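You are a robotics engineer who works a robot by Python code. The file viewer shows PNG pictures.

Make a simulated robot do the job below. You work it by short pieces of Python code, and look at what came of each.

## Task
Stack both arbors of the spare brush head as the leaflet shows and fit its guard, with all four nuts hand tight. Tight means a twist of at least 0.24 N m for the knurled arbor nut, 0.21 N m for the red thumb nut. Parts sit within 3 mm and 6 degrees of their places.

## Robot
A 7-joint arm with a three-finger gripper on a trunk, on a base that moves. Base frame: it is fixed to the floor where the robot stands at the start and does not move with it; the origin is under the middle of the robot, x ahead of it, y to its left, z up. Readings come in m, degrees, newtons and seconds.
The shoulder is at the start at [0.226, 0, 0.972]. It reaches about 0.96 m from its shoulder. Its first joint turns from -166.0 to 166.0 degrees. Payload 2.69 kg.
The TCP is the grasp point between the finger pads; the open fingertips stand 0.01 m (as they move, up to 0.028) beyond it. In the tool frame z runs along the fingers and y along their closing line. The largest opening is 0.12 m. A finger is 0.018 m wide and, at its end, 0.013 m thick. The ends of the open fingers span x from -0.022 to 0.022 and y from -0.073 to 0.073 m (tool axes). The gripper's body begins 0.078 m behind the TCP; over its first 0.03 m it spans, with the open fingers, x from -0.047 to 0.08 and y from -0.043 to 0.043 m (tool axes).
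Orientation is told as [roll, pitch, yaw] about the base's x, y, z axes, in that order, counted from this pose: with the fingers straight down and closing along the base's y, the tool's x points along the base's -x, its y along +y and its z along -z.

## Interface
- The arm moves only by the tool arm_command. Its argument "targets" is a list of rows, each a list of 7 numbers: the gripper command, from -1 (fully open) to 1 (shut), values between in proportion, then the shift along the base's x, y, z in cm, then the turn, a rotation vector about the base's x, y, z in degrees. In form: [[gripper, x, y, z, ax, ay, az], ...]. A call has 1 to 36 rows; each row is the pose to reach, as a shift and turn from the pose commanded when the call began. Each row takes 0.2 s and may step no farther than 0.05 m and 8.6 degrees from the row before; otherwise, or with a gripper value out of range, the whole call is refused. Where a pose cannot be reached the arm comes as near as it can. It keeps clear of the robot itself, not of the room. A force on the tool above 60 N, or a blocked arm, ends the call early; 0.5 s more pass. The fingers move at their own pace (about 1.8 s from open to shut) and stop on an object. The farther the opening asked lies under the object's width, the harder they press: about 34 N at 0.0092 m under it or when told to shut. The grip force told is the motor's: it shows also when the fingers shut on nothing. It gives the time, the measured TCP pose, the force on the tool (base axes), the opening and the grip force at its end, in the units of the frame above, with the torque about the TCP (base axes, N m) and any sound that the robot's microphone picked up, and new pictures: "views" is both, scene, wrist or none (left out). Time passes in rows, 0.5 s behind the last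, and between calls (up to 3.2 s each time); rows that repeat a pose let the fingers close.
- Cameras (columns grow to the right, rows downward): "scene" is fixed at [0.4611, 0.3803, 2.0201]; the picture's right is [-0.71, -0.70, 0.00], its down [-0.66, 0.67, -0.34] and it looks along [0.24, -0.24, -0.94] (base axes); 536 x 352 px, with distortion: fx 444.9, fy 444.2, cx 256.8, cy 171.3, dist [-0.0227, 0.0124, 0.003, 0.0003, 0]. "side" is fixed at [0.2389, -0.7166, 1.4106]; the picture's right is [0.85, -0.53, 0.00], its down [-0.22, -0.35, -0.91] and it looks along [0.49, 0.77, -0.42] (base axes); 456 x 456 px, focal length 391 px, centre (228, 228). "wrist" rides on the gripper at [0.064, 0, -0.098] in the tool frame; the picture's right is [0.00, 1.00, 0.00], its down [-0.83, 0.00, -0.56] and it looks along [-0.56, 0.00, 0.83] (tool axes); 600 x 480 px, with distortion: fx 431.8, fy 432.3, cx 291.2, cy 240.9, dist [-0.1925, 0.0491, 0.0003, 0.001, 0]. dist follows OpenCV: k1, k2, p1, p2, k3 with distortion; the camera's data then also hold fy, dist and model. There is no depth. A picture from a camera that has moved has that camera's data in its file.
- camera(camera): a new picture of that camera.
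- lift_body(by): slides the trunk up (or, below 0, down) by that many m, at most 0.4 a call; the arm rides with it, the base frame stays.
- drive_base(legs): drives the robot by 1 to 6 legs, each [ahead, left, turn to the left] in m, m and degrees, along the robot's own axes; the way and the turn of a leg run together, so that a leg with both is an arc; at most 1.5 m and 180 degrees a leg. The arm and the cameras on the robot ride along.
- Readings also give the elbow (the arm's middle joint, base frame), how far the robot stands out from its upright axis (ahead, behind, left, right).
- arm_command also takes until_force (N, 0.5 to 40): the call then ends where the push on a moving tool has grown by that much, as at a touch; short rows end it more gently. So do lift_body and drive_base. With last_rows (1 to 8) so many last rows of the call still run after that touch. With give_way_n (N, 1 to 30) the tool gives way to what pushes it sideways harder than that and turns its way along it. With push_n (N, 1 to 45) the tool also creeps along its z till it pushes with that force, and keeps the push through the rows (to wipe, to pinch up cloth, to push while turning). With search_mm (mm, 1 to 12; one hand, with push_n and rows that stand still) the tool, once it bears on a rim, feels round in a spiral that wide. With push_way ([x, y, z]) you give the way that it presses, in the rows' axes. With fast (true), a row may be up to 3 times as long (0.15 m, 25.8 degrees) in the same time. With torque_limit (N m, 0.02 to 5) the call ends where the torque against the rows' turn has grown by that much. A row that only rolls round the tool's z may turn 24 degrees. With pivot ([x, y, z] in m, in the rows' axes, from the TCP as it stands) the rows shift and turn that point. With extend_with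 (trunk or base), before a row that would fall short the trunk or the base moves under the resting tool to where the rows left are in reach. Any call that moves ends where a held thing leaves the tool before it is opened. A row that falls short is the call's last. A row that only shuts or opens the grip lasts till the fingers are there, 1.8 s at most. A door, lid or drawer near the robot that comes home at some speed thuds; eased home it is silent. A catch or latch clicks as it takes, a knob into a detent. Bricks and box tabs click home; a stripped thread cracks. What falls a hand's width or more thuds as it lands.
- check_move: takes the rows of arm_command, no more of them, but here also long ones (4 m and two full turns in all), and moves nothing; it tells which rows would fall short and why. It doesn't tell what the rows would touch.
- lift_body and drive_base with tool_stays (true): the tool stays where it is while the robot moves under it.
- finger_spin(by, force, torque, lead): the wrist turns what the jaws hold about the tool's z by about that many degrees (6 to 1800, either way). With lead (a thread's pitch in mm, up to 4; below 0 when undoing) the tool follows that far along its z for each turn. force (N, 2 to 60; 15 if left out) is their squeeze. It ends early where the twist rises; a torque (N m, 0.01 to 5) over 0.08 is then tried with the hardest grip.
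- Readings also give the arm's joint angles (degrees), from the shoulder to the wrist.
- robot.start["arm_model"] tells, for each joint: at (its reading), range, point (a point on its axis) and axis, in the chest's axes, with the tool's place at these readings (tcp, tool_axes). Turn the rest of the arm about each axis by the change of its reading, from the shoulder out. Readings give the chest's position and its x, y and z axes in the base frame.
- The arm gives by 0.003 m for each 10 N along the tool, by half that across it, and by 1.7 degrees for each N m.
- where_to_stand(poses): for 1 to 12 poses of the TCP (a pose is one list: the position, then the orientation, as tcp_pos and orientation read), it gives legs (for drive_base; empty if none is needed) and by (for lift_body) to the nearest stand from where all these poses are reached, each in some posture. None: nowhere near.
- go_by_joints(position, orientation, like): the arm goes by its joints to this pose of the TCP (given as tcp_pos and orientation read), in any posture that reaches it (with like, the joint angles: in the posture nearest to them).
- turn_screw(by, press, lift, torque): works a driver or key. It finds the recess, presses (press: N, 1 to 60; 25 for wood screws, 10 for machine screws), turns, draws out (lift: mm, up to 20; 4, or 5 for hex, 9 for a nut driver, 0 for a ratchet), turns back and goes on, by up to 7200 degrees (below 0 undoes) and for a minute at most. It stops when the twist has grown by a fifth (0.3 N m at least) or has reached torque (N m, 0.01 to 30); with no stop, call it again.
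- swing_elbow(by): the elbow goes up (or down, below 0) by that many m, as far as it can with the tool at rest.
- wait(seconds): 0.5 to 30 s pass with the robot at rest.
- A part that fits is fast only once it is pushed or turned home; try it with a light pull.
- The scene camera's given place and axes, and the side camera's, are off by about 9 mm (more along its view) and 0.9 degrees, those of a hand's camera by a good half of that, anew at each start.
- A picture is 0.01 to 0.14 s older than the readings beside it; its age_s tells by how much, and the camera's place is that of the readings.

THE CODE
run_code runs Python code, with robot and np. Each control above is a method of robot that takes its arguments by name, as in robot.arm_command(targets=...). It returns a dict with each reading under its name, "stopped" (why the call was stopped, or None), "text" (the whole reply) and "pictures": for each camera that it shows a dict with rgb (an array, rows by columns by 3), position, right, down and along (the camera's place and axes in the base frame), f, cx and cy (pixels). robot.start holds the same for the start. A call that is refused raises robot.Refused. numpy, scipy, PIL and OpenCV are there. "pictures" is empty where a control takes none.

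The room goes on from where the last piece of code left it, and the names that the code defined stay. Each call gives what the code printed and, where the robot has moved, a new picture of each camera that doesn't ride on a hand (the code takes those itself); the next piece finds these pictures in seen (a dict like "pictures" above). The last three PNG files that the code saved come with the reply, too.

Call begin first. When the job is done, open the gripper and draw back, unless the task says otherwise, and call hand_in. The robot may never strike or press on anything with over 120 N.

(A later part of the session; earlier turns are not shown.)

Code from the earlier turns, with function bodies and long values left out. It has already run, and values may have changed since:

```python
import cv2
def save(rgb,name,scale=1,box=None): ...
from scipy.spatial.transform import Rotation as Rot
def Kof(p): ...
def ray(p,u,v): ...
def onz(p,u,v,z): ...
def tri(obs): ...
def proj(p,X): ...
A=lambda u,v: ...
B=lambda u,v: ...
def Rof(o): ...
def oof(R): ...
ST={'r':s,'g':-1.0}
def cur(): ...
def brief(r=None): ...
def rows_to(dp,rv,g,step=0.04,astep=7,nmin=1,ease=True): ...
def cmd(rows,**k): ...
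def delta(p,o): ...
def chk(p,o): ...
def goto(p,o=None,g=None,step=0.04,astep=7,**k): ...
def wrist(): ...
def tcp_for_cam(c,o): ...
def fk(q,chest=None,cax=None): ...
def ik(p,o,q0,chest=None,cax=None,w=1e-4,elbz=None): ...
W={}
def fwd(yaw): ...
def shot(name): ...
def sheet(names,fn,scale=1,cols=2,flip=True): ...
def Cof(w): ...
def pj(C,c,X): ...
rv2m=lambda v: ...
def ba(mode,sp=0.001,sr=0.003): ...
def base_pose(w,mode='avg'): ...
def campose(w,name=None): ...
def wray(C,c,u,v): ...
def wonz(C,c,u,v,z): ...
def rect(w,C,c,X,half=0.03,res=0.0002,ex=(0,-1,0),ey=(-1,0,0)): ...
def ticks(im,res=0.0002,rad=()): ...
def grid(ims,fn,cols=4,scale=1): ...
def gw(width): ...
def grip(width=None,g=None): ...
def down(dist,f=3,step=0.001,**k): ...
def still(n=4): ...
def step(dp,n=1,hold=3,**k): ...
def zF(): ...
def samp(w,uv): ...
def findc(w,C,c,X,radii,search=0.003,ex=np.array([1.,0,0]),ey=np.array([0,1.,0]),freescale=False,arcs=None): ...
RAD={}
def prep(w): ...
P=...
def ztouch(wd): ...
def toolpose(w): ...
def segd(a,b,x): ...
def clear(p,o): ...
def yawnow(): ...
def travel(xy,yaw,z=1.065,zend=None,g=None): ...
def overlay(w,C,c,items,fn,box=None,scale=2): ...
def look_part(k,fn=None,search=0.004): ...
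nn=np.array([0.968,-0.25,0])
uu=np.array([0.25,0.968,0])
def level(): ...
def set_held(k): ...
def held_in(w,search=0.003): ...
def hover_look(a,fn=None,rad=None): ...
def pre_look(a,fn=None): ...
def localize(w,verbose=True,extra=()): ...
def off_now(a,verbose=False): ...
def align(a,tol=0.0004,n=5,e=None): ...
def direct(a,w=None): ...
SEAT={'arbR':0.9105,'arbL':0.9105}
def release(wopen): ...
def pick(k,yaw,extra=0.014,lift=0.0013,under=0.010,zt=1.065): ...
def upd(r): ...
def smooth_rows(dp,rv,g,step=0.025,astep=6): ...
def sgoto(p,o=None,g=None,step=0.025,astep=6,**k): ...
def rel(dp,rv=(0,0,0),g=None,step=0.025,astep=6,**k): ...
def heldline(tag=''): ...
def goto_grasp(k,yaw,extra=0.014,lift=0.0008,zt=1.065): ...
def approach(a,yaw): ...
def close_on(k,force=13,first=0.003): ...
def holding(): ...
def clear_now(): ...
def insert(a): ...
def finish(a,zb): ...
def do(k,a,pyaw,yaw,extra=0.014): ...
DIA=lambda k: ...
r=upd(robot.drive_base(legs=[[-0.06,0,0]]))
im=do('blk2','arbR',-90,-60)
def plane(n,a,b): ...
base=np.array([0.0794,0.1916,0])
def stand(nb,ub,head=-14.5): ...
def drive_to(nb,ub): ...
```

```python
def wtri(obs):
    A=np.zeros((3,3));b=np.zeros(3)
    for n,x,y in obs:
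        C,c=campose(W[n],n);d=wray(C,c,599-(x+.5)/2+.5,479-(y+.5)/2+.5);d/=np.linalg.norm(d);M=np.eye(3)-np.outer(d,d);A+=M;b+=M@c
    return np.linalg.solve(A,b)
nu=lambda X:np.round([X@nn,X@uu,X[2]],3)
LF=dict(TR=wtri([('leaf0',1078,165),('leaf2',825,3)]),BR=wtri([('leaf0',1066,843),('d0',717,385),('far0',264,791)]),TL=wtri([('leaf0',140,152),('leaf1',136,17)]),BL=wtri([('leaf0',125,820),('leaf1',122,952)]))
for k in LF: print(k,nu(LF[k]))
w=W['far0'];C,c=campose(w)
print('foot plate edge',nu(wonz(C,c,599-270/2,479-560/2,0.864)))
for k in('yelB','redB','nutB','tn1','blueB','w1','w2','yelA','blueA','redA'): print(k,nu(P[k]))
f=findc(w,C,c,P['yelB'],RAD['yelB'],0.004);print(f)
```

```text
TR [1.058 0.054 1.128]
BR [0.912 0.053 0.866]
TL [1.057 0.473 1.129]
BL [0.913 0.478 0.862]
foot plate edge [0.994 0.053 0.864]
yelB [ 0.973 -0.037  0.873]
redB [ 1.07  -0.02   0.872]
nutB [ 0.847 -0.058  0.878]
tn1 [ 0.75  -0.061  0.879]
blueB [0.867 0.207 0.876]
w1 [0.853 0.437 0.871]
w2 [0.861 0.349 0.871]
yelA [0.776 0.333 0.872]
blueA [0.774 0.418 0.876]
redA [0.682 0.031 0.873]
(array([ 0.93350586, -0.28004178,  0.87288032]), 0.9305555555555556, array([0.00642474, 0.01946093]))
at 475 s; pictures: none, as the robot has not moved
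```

```python
def NU(n,u,z): return np.array([*(n*nn+u*uu)[:2],z])
def do(k,a,pyaw,yaw,extra=0.014,zt=1.065,via=()):
    print('=====',k,a,'pick clear',clear([*P[k][:2],0.889],[0,0,pyaw]))
    goto_grasp(k,pyaw,extra=extra,lift=0.0014 if DIA(k)>0.05 else 0.001,zt=zt)
    i0=close_on(k,first=0.0043);holding();print('clr',clear_now())
    rel([0,0,0.006]);i1=heldline('lifted');holding()
    assert ST['r']['force'][2]<2.5
    for p_,y_ in via: sgoto(p_,[0,0,y_],step=0.02,astep=5);holding()
    approach(a,yaw);i2=pre_look(a)
    zb,im=insert(a)
    assert abs(zb-SEAT[a])<0.003,'not seated'
    finish(a,zb)
    return im
P['yelB'][:2]=[0.9335,-0.2798]
im=do('yelB','arbR',-14,-60,zt=1.0,via=[(NU(0.973,-0.037,0.95),-14),(NU(0.84,-0.02,0.97),-30)]);save(im,'a.png',2)
```

```text
===== yelB arbR pick clear (np.float64(0.29), array([  56.,   98.,  -85.,   82.,  -83.,   96., -154.]), np.float64(0.0), array([ 0.577, -0.321,  1.082]))
yelB seen [ 0.933  -0.2794  0.8729] q 0.94 r [ 6.4 19.4] rel tool mm [ -2.    1.  -38.4]
yelB seen [ 0.9333 -0.2781  0.8729] q 0.93 r [ 6.4 19.6] rel tool mm [  0.2   0.5 -30.9]
touch True (0.8854, np.float64(0.8858), [-0.2, -0.6, 0.8])
yelB seen [ 0.9338 -0.279   0.8729] q 0.88 r [ 6.4 19.6] rel tool mm [  0.4  -0.1 -14.3]
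first close 0.0558 14.7
zbot 0.0242
closed held [-0.3   0.09 14.79] 0.85 [ 6.38 19.52] w 0.0558 g 14.3 F [0.6, -0.3, 2.2]
clr 0.29
lifted held [-0.32  0.1  14.79] 0.85 [ 6.36 19.53] w 0.0558 g 14.5 F [-0.7, -0.9, -1.4]
clear (np.float64(0.134), array([ 11., 123., -82., 116., -57.,  82., -29.]), np.float64(0.0), array([ 0.712, -0.091,  1.229]))
held [-0.4 -0.1 14.8] q 0.69 [ 6.5 19.5] | tip vs map [0.1 0.8 0. ] q 0.67 [4.9]
 off [-0.53  0.04 -2.71]
by readings: tip - part bottom [-0.3 -0.7 -1.9]
entry False 0.977
slide True 0.9378 [0.4, -0.1, 1.0]
seat expected 0.9384 got 0.9378 held now [-0.3  0.1 14.8] 0.64 w 0.0558 F [0.7, -0.5, 0.7] clr 0.12
{'arbR': ['w3', 'greenB', 'blk2', 'yelB'], 'arbL': ['w4', 'greenA', 'blk1']} {'arbR': np.float64(0.9485), 'arbL': np.float64(0.9387)}
at 519 s; pictures: scene, side, a.png
```

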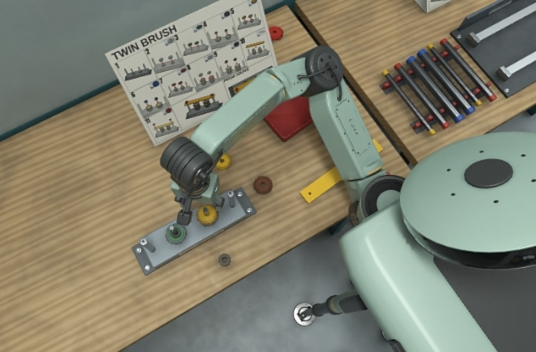

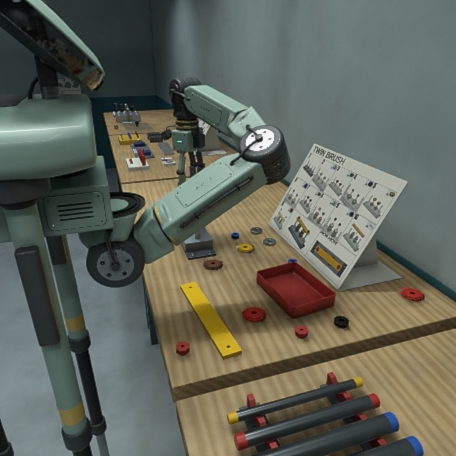

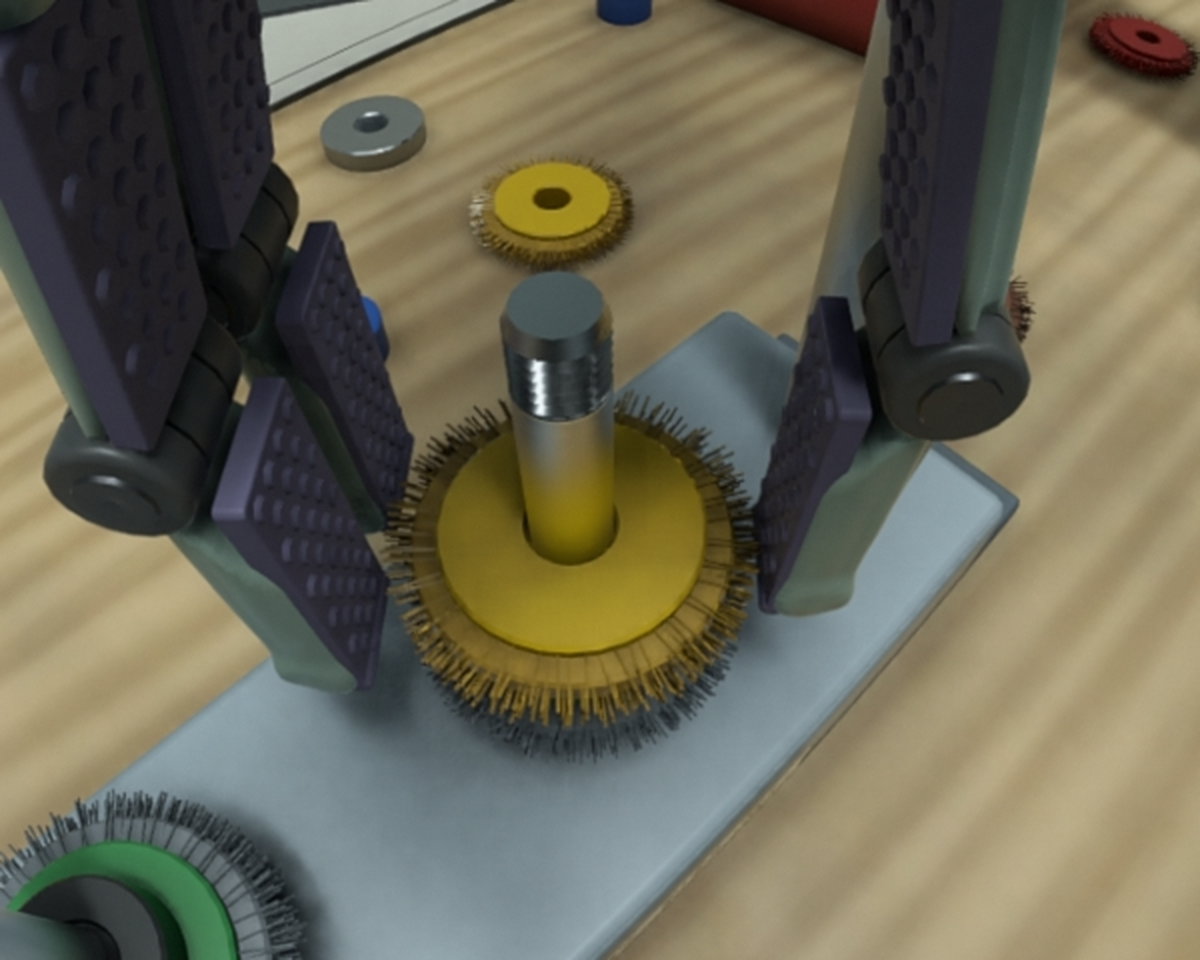

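```python
im=do('yelA','arbL',-70,-62);save(im,'a.png',2)
```

```text
===== yelA arbL pick clear (np.float64(0.124), array([ 28., 102., -82., 117., -76.,  92., -35.]), np.float64(0.0), array([ 0.708, -0.21 ,  1.105]))
yelA seen [0.8352 0.1282 0.8725] q 0.9 r [ 6.4 19.6] rel tool mm [  1.3   0.7 -41.1]
yelA seen [0.8343 0.1286 0.8725] q 0.92 r [ 6.4 19.6] rel tool mm [  0.2   0.9 -32.6]
touch True (0.8866, np.float64(0.8865), [0.1, 0.0, 0.2])
yelA seen [0.8344 0.1283 0.8725] q 0.83 r [ 6.5 19.8] rel tool mm [  0.4  -0.8 -15.3]
first close 0.0544 10.7
zbot 0.0235
closed held [ 0.11 -0.07 14.48] 0.81 [ 6.36 19.46] w 0.0544 g 10.4 F [1.8, 0.2, 2.9]
clr 0.123
lifted held [ 0.09 -0.07 14.48] 0.79 [ 6.35 19.47] w 0.0544 g 10.8 F [0.9, 0.1, -1.5]
clear (np.float64(0.115), array([ -7., 109., -81., 101., -69.,  95., -21.]), np.float64(0.0), array([ 0.765, -0.003,  1.156]))
held [ 0.  -0.  14.5] q 0.63 [ 6.3 19.5] | tip vs map [-0.1 -0.1  0. ] q 0.85 [4.9]
 off [-1.08  0.03 -3.03]
 off [-1.08  0.03 -3.08]
 off [ 1.51 -1.65 -4.14]
 off [ 1.02  0.53 -3.49]
by readings: tip - part bottom [-0.   0.6 -2.9]
entry True 0.9816
search ['the tool went since the first touch: [-0.0009, 0.0002, -0.0421]'] stopped in row 5: it sank and bears again, or is held from two sides; the commanded pose is now the measured one 0.9393 [0.1, 0.7, -0.2]
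seat expected 0.9387 got 0.9393 held now [-0.1 -0.1 14.5] 0.62 w 0.0539 F [-0.8, -0.5, 0.0] clr 0.115
{'arbR': ['w3', 'greenB', 'blk2', 'yelB'], 'arbL': ['w4', 'greenA', 'blk1', 'yelA']} {'arbR': np.float64(0.9485), 'arbL': np.float64(0.949)}
at 566 s; pictures: scene, side, a.png
```

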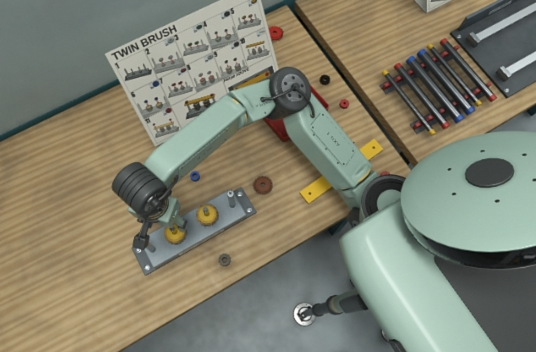

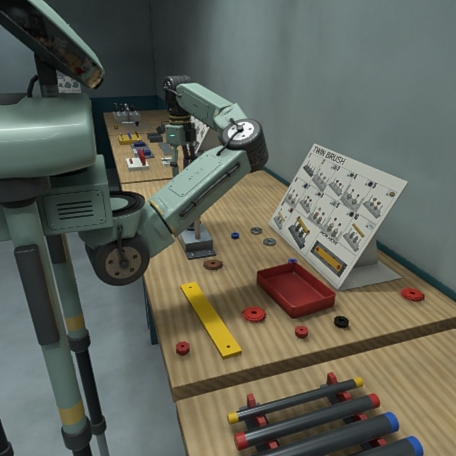

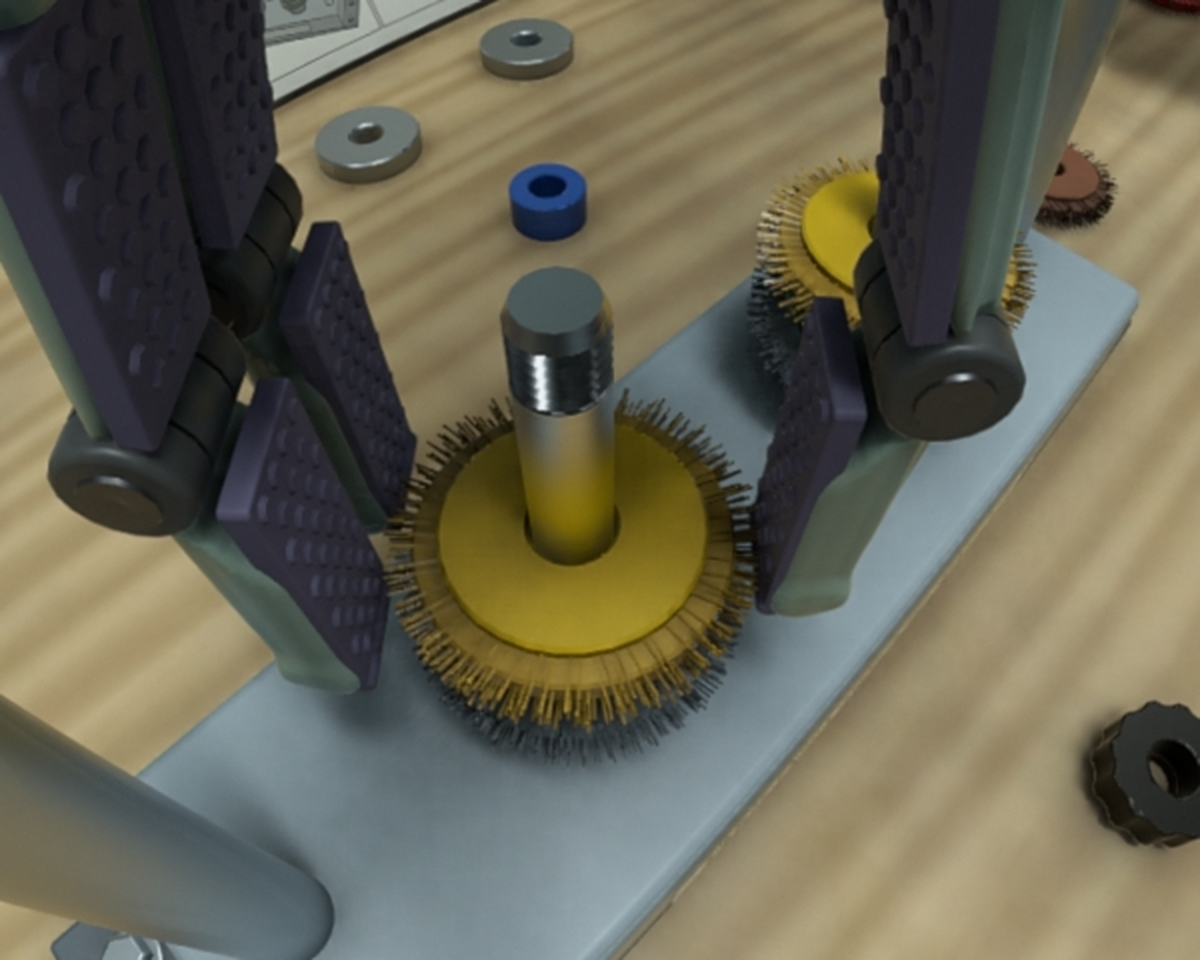

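```python
C,c=campose(W['d0'],'d0')
for x,y in[(538,468),(612,664),(830,388),(948,548)]: print('tray',nu(wonz(C,c,599-x/2,479-y/2,0.895)))
im=do('blueA','arbL',-70,-62);save(im,'a.png',2)
```

```text
tray [0.849 0.167 0.895]
tray [0.739 0.155 0.895]
tray [0.87  0.005 0.895]
tray [ 0.76  -0.01   0.895]
===== blueA arbL pick clear (np.float64(0.115), array([ 14., 103., -86., 107., -76.,  90., -31.]), np.float64(0.0), array([ 0.75 , -0.135,  1.115]))
blueA seen [0.8545 0.2117 0.8763] q 0.88 r [ 6.5 12.9] rel tool mm [  0.8   0.2 -36.9]
blueA seen [0.8542 0.2119 0.8763] q 0.76 r [ 6.6 13. ] rel tool mm [  0.3  -0.2 -28.9]
touch True (0.8887, np.float64(0.889), [0.9, 1.4, 0.9])
blueA seen [0.8548 0.2116 0.8763] q 0.78 r [ 6.5 12.9] rel tool mm [  0.1   0.6 -12.8]
first close 0.0246 13.3
zbot 0.0246
closed held [ 1.13  0.45 11.85] 0.8 [ 6.4  12.78] w 0.0246 g 13.8 F [-0.8, -0.1, 0.5]
clr 0.115
lifted held [ 1.16  0.49 11.85] 0.73 [ 6.43 12.79] w 0.0246 g 13.5 F [-1.1, 0.4, -0.2]
clear (np.float64(0.12), array([ -8., 109., -79., 100., -69.,  97., -21.]), np.float64(0.0), array([ 0.765, -0.002,  1.156]))
held [ 1.   0.5 11.9] q 0.82 [ 6.4 12.8] | tip vs map [-0.  -0.2  0. ] q 0.68 [5.1]
 off [ 1.03 -0.11 -3.1 ]
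 off [ 0.01  0.74 -3.08]
 off [ 0.02  0.72 -3.13]
 off [-0.54 -1.96 -3.88]
by readings: tip - part bottom [-0.1  0.6 -2.9]
entry True 0.9813
search ['the tool went since the first touch: [-0.0012, 0.0009, -0.0319]'] stopped in row 5: it sank and bears again, or is held from two sides; the commanded pose is now the measured one 0.9492 [0.3, -0.5, 1.0]
seat expected 0.949 got 0.9492 held now [ 0.6  0.6 11.9] 0.51 w 0.0246 F [0.9, -0.4, 0.6] clr 0.125
{'arbR': ['w3', 'greenB', 'blk2', 'yelB'], 'arbL': ['w4', 'greenA', 'blk1', 'yelA', 'blueA']} {'arbR': np.float64(0.9485), 'arbL': np.float64(0.9629)}
at 609 s; pictures: scene, side, a.png
```

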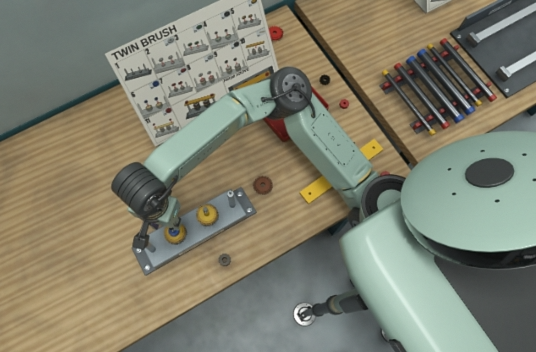

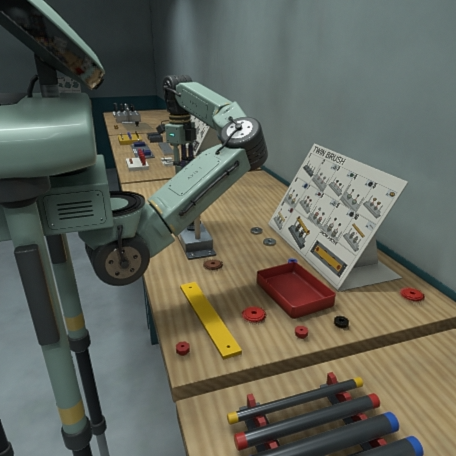

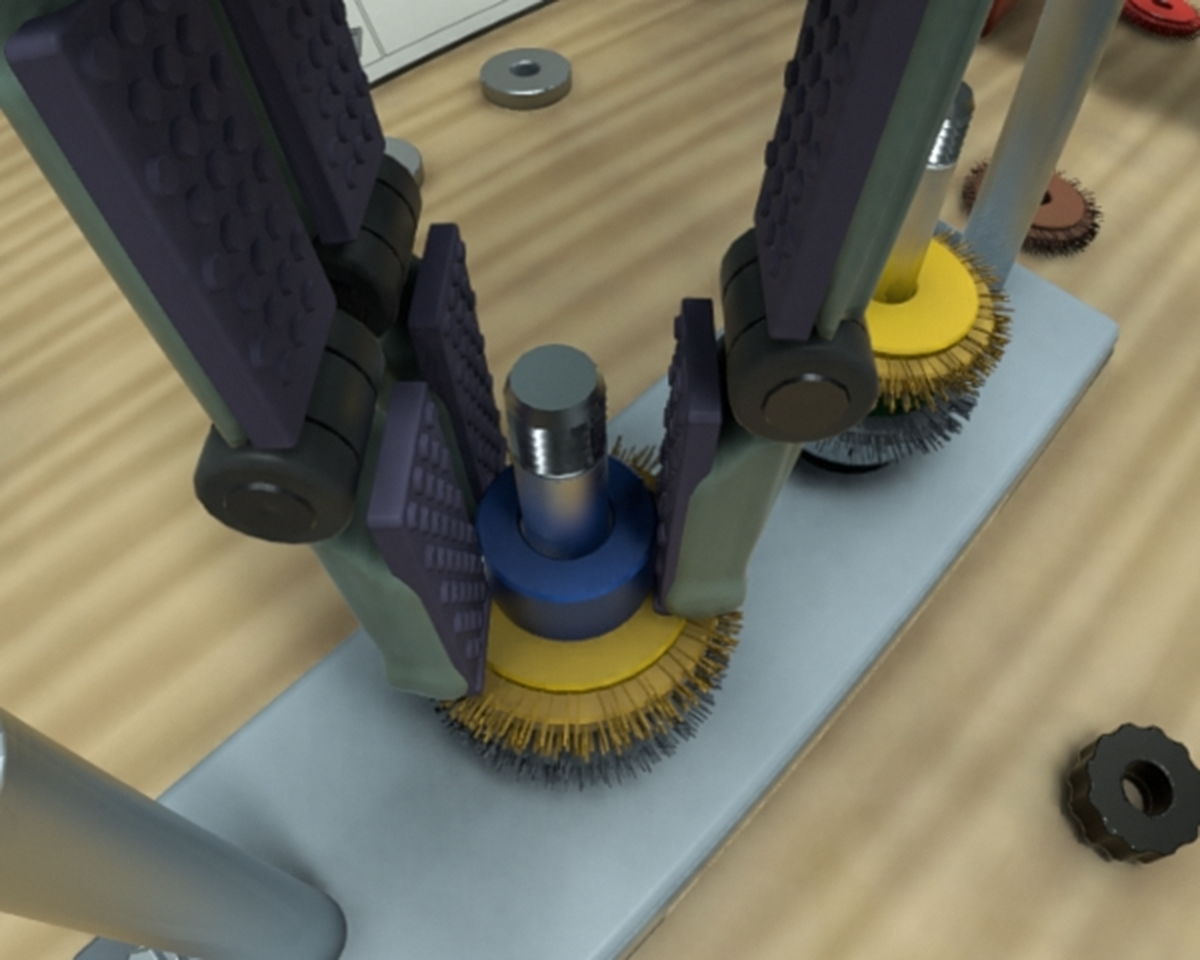

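```python
im=do('blueB','arbR',8,-62,via=[(NU(0.862,0.21,0.95),8)]);save(im,'a.png',2)
```

```text
===== blueB arbR pick clear (np.float64(0.248), array([  43.,   96.,  -80.,  109.,  -81.,   97., -135.]), np.float64(0.0), array([ 0.648, -0.279,  1.073]))
blueB seen [ 0.8906 -0.0156  0.8759] q 0.78 r [ 6.4 12.9] rel tool mm [  0.6   2.4 -36.3]
blueB seen [ 0.8911 -0.0161  0.8759] q 0.6 r [ 6.5 12.9] rel tool mm [  0.1  -0.9 -27.4]
touch True (0.8888, np.float64(0.8894), [-0.2, 0.6, 1.2])
blueB seen [ 0.8897 -0.0159  0.8759] q 0.72 r [ 6.4 12.8] rel tool mm [ -1.5  -0.2 -13. ]
first close 0.0244 13.2
zbot 0.026
closed held [ 1.07 -0.27 13.6 ] 0.6 [ 6.61 12.99] w 0.0244 g 13.7 F [-0.6, 0.4, 0.1]
clr 0.246
lifted held [ 1.24 -0.06 13.6 ] 0.68 [ 6.5 12.9] w 0.0244 g 12.7 F [0.5, -0.3, 0.3]
clear (np.float64(0.143), array([ 11., 123., -81., 116., -57.,  83., -27.]), np.float64(0.0), array([ 0.711, -0.092,  1.232]))
held [ 1.2 -0.1 13.6] q 0.82 [ 6.4 12.9] | tip vs map [0.1 0.1 0. ] q 0.78 [5.1]
 off [-0.4  -0.68 -1.7 ]
 off [-0.37 -0.03 -3.17]
by readings: tip - part bottom [-0.4 -0.  -3.2]
entry False 0.9759
slide True 0.9488 [0.3, 0.1, -0.3]
seat expected 0.9485 got 0.9488 held now [ 1.2 -0.  13.6] 0.57 w 0.0244 F [-0.5, -0.3, 0.2] clr 0.13
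{'arbR': ['w3', 'greenB', 'blk2', 'yelB', 'blueB'], 'arbL': ['w4', 'greenA', 'blk1', 'yelA', 'blueA']} {'arbR': np.float64(0.962), 'arbL': np.float64(0.9629)}
at 651 s; pictures: scene, side, a.png
```

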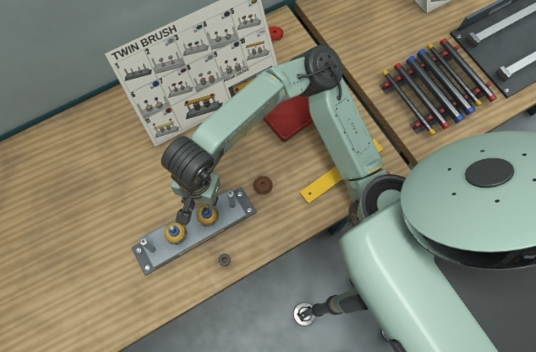

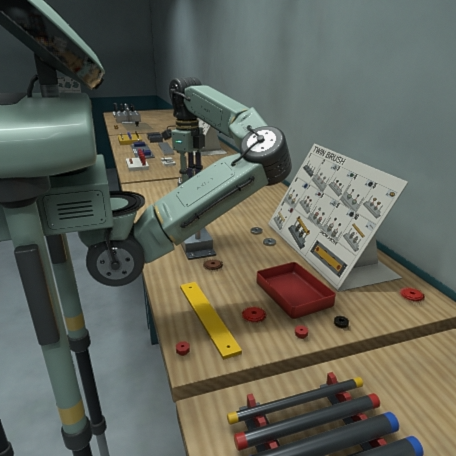

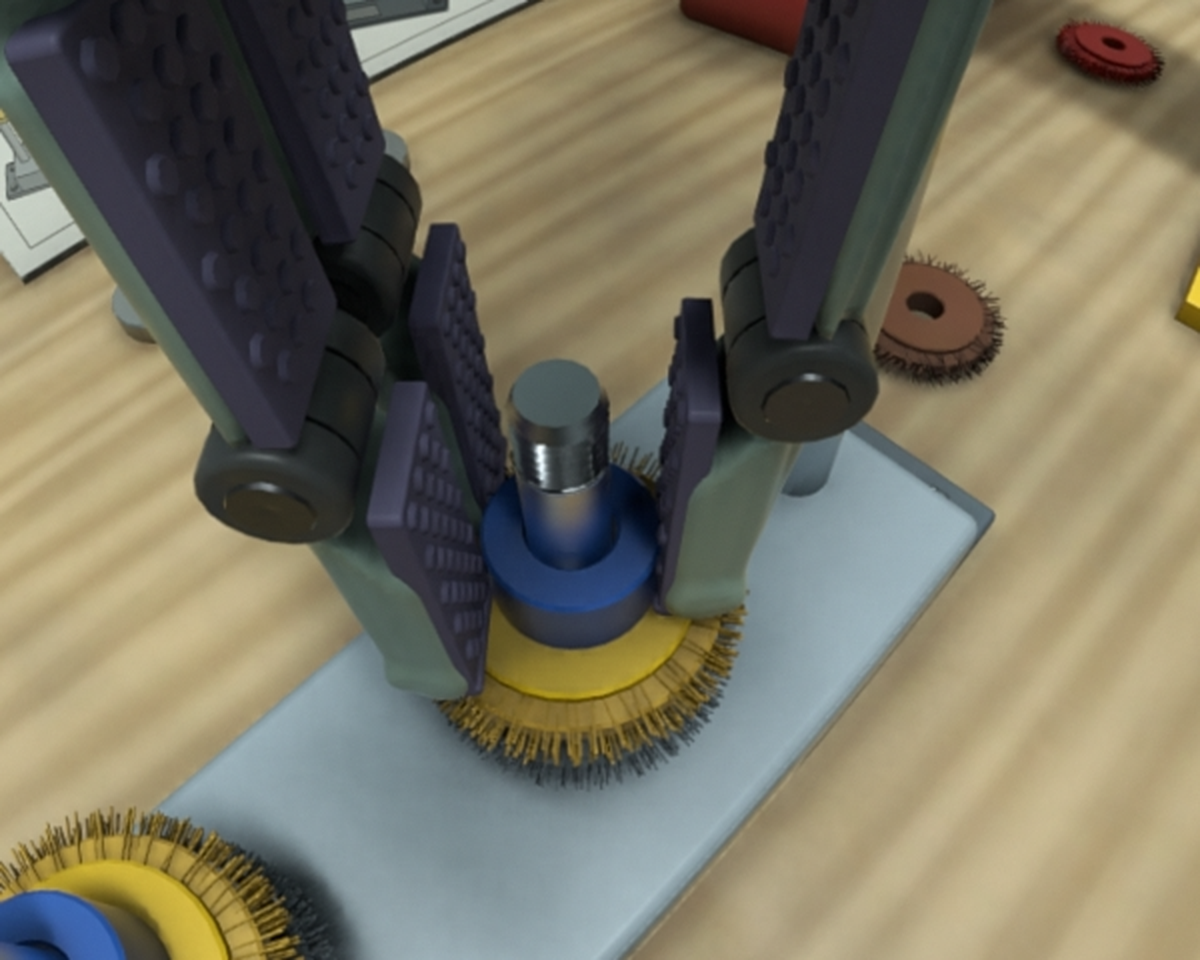

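```python
sgoto(NU(0.80,0.10,1.065),[0,0,-140],g=gw(0.069))
sgoto(NU(0.86,-0.05,1.0),[0,0,-215]);sgoto(NU(0.86,-0.05,0.96),[0,0,-284.5]);brief();print(ST['r']['joint angles'])
print(clear([*P['redB'][:2],0.887],[0,0,75.5]))
sc_=robot.camera(camera='scene')['pictures']['scene'];sd_=robot.camera(camera='side')['pictures']['side']
pp=fk(ST['r']['joint angles'])[2];th=np.linspace(0,2*np.pi,40)
def drawon(p,pts,box,scale):
    im=cv2.resize(np.asarray(p['rgb']),None,fx=scale,fy=scale,interpolation=cv2.INTER_CUBIC)
    for u,v in proj(p,pts): cv2.circle(im,(int((u+.5)*scale),int((v+.5)*scale)),2,(255,0,255),-1)
    return im[box[1]*scale:box[3]*scale,box[0]*scale:box[2]*scale]
ring=pp[5]+0.05*np.stack([np.cos(th),np.sin(th),0*th],1)
save(drawon(sc_,np.vstack([ring,pp[5],pp[3]]),(230,0,480,130),5),'a.png')
save(drawon(sd_,np.vstack([ring,pp[5],pp[3]]),(250,100,456,350),4),'b.png')
```

```text
t 663.9 tcp [0.8186, -0.2618, 0.9584] ori [0.1, 0.2, 75.3] F [0.1, 0.1, -0.6] T [0.01, 0.02, -0.02] w 0.0687 g 0.1 elb [0.4659, -0.3311, 1.1599] stop None
[74.5, 110.1, -81.2, 103.2, -68.4, 93.7, 121.3]
(np.float64(0.286), array([ 38., 101., -94.,  53., -79.,  93., 105.]), np.float64(0.0), array([ 0.672, -0.255,  1.095]))
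at 664 s; pictures: scene, side, a.png, b.png
```

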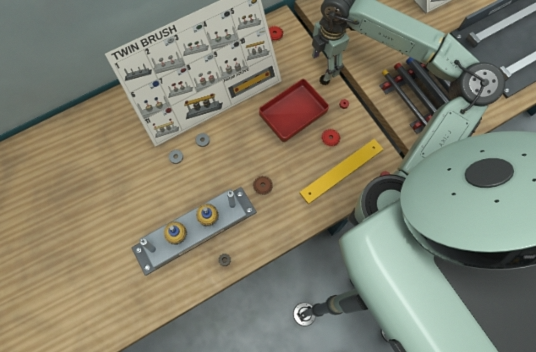

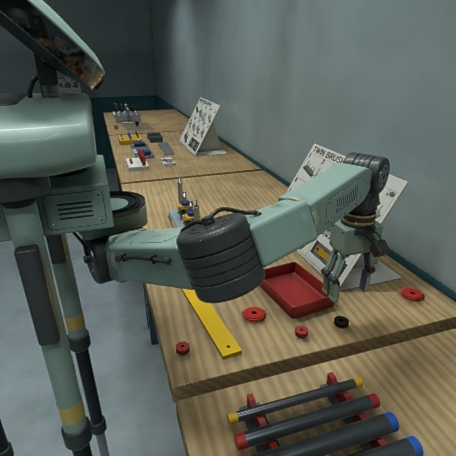

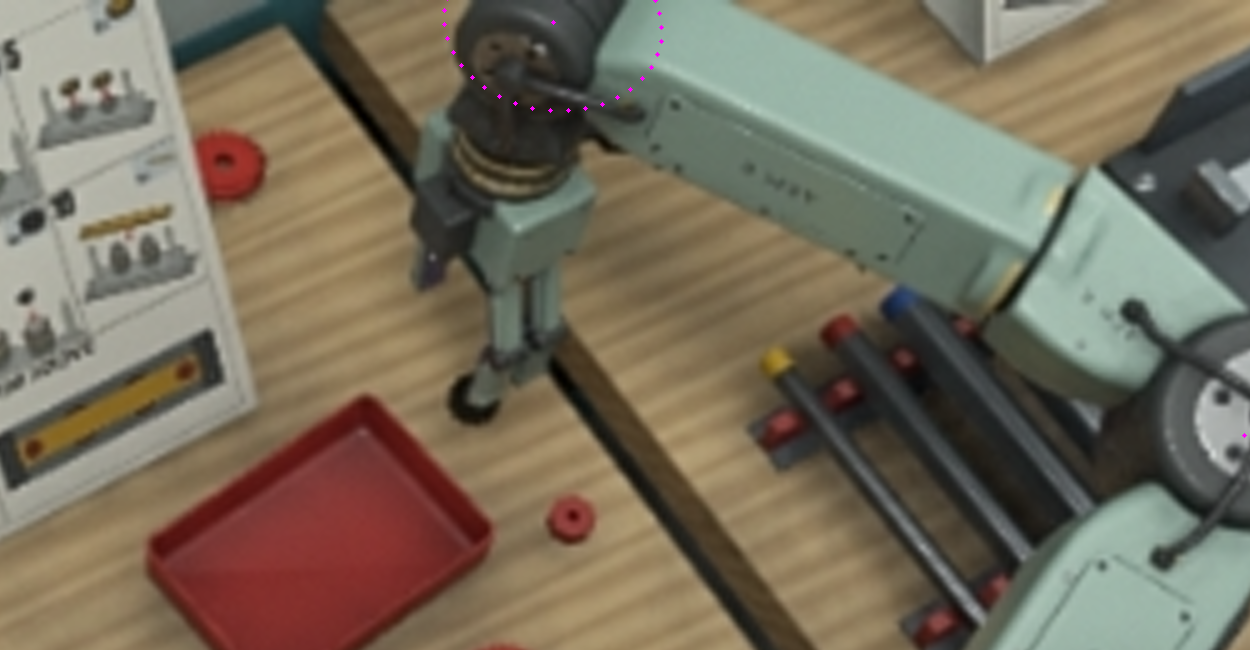

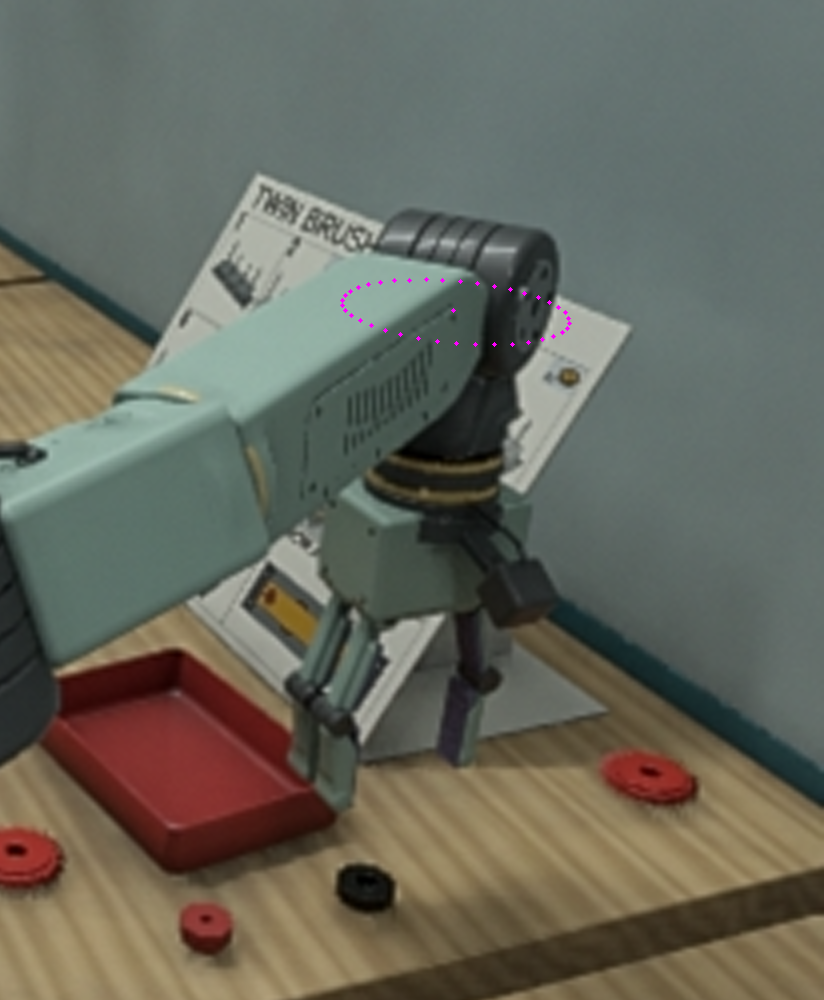

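```python
sgoto(NU(0.95,-0.05,0.935),[0,0,75.5]);sgoto(NU(1.07,-0.05,0.925),[0,0,75.5],step=0.015);brief()
f,d=look_part('redB','a.png',search=0.006);print(nu(f[0]))
```

```text
t 668.2 tcp [1.0221, -0.3171, 0.925] ori [-0.2, -0.2, 75.4] F [0.2, -0.2, -0.1] T [-0.01, 0.01, 0.0] w 0.0687 g 0.2 elb [0.6681, -0.253, 1.1141] stop None
redB seen [ 1.0318 -0.2852  0.8716] q 0.73 r [ 6.9 19.4] rel tool mm [  9.7  32.1 -53.5]
[ 1.07  -0.018  0.872]
at 669 s; pictures: scene, side, a.png
```

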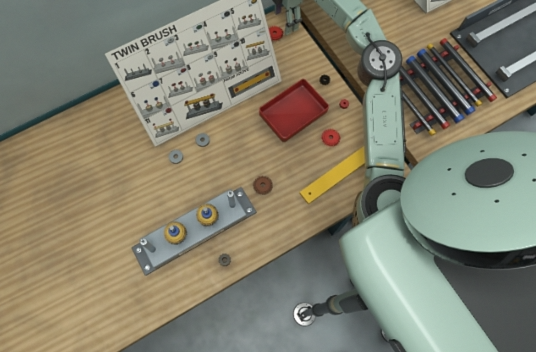

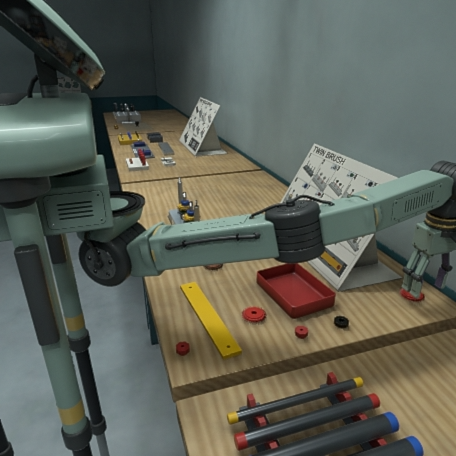

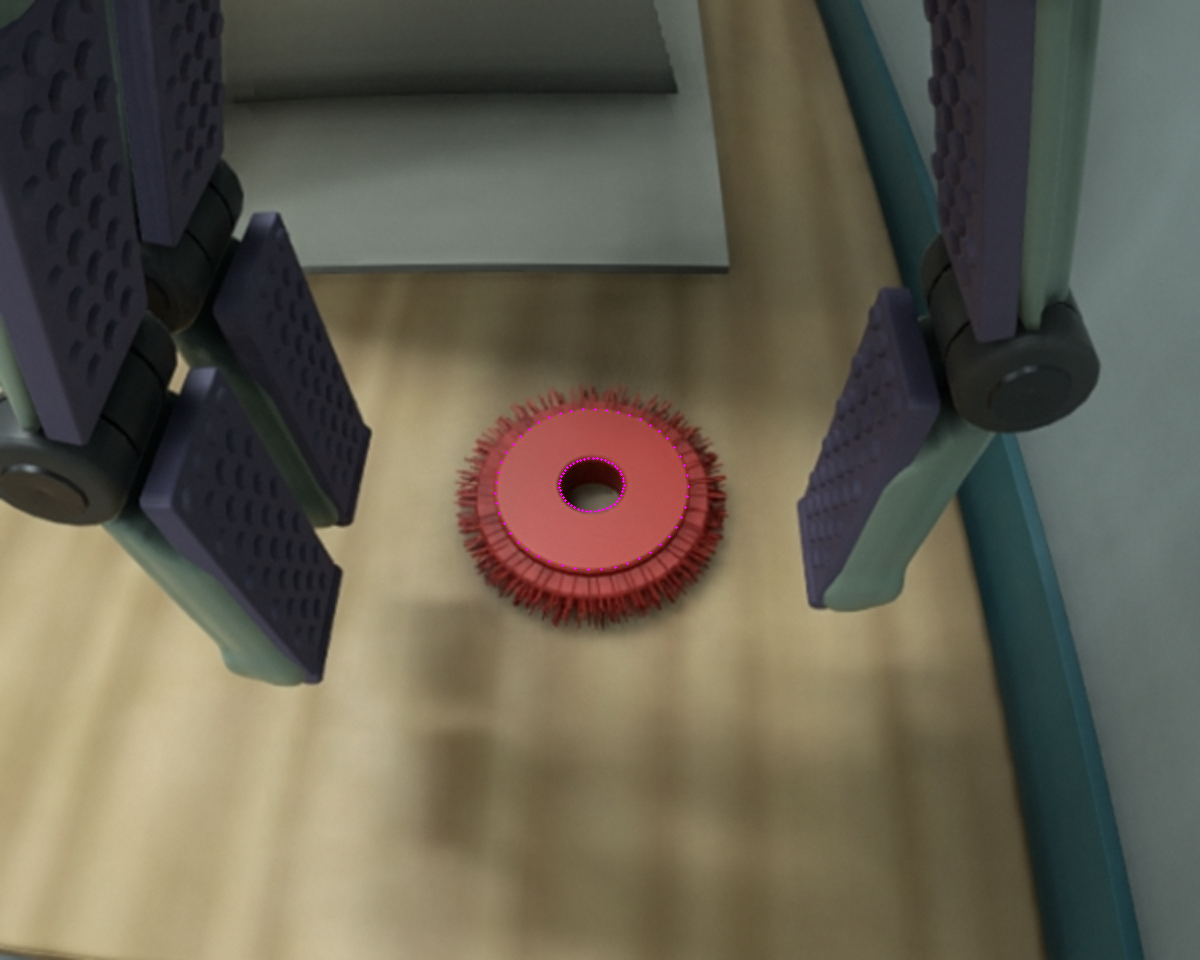

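```python
P['redB']=np.array([1.0316,-0.286,0.8726])
sgoto([*P['redB'][:2],0.918],[0,0,75.5],step=0.004);brief()
goto_grasp('redB',75.5,lift=0.0014,zt=0.915)
i0=close_on('redB',first=0.0046);holding()
rel([0,0,0.006]);i1=heldline('lifted');holding()
sgoto(NU(1.065,-0.048,0.905),[0,0,75.5],step=0.008);holding()
sgoto(NU(0.93,-0.045,0.93),[0,0,75.5],step=0.015);holding()
i2=heldline('out');grid([i0,i2],'a.png',2,3)
```

```text
t 671.5 tcp [1.0302, -0.2859, 0.9177] ori [0.0, 0.3, 75.4] F [-0.4, -0.7, -0.6] T [0.03, 0.03, 0.02] w 0.0687 g 0.1 elb [0.6739, -0.2486, 1.1127] stop None
redB seen [ 1.0317 -0.2851  0.8726] q 0.6 r [ 6.8 19.5] rel tool mm [ -0.7   0.4 -40. ]
redB seen [ 1.0302 -0.2862  0.8726] q 0.62 r [ 6.5 19.5] rel tool mm [  0.4  -0.  -31.1]
touch True (0.8858, np.float64(0.8869), [-0.1, 0.3, -0.3])
redB seen [ 1.0306 -0.2861  0.8726] q 0.66 r [ 6.4 19.5] rel tool mm [ -0.1  -0.7 -14.8]
first close 0.0548 12.0
zbot 0.0242
closed held [ 0.64  0.18 15.07] 0.62 [ 6.41 19.52] w 0.0548 g 11.9 F [-0.8, -0.4, 0.4]
lifted held [ 0.71 -0.06 15.07] 0.55 [ 6.46 19.52] w 0.0548 g 11.9 F [0.1, -0.1, -1.1]
out held [ 0.67 -0.04 15.07] 0.58 [ 6.34 19.49] w 0.0548 g 12.2 F [0.8, -0.3, -0.2]
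at 689 s; pictures: scene, side, a.png
```

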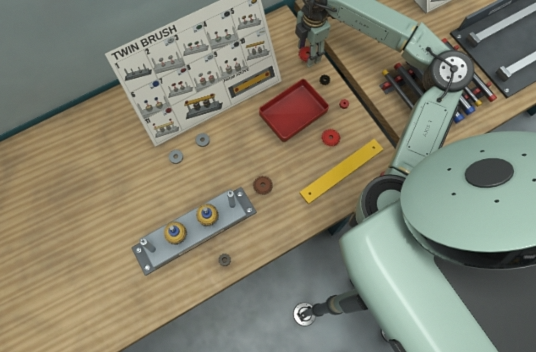

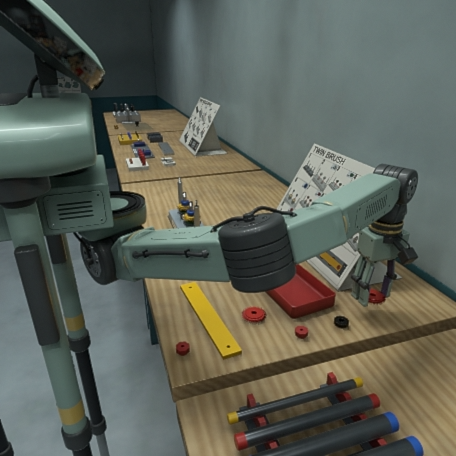

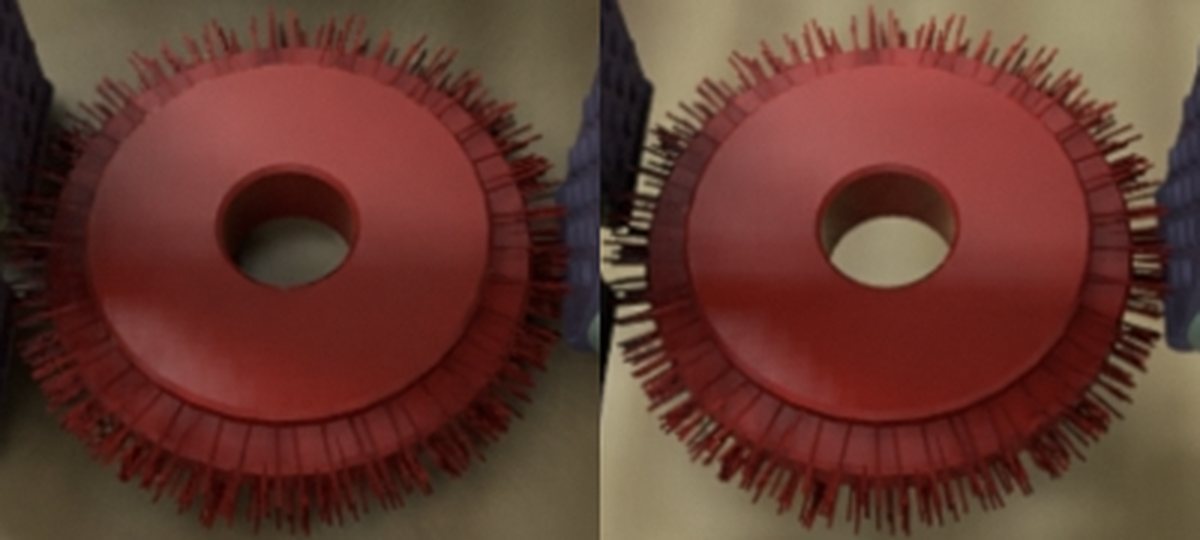

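```python
sgoto(NU(0.86,-0.04,0.95),[0,0,75.5],step=0.015);holding()
sgoto(NU(0.78,0.10,0.96),[0,0,150],step=0.015,astep=5);holding()
sgoto(NU(0.76,0.24,0.96),[0,0,-140],step=0.015,astep=5);holding();heldline()
approach('arbL',-140)
zb,im=insert('arbL');save(im,'a.png',2)
assert abs(zb-SEAT['arbL'])<0.003
finish('arbL',zb)
```

```text
held [ 1.33 -0.14 15.07] 0.65 [ 6.65 18.77] w 0.0541 g 9.9 F [0.3, 0.3, 0.3]
clear (np.float64(0.136), array([ -7., 113., -80.,  99., -66.,  95.,  55.]), np.float64(0.0), array([ 0.758, -0.003,  1.177]))
held [ 1.4 -0.2 15.1] q 0.62 [ 6.7 18.9] | tip vs map [-0.2 -0.3  0. ] q 0.51 [5.1]
 off [-0.16 -0.91 -2.76]
 off [ 0.01  0.78 -2.94]
 off [ 0.23 -1.33 -3.21]
 off [-0.26  0.5  -2.77]
entry True 0.9934
search ['the tool went since the first touch: [0.0008, 0.0012, -0.012]'] stopped in row 5: it sank and bears again, or is held from two sides; the commanded pose is now the measured one 0.9825 [0.1, 0.2, -0.4]
search ['the tool went since the first touch: [0.0, 0.0007, -0.0176]'] stopped in row 5: it sank and bears again, or is held from two sides; the commanded pose is now the measured one 0.9654 [0.9, -1.0, 0.9]
seat expected 0.9629 got 0.9654 held now [ 1.7  0.2 15.1] 0.5 w 0.0541 F [0.2, -0.7, -0.5] clr 0.135
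{'arbR': ['w3', 'greenB', 'blk2', 'yelB', 'blueB'], 'arbL': ['w4', 'greenA', 'blk1', 'yelA', 'blueA', 'redB']} {'arbR': np.float64(0.962), 'arbL': np.float64(0.9743)}
at 727 s; pictures: scene, side, a.png
```

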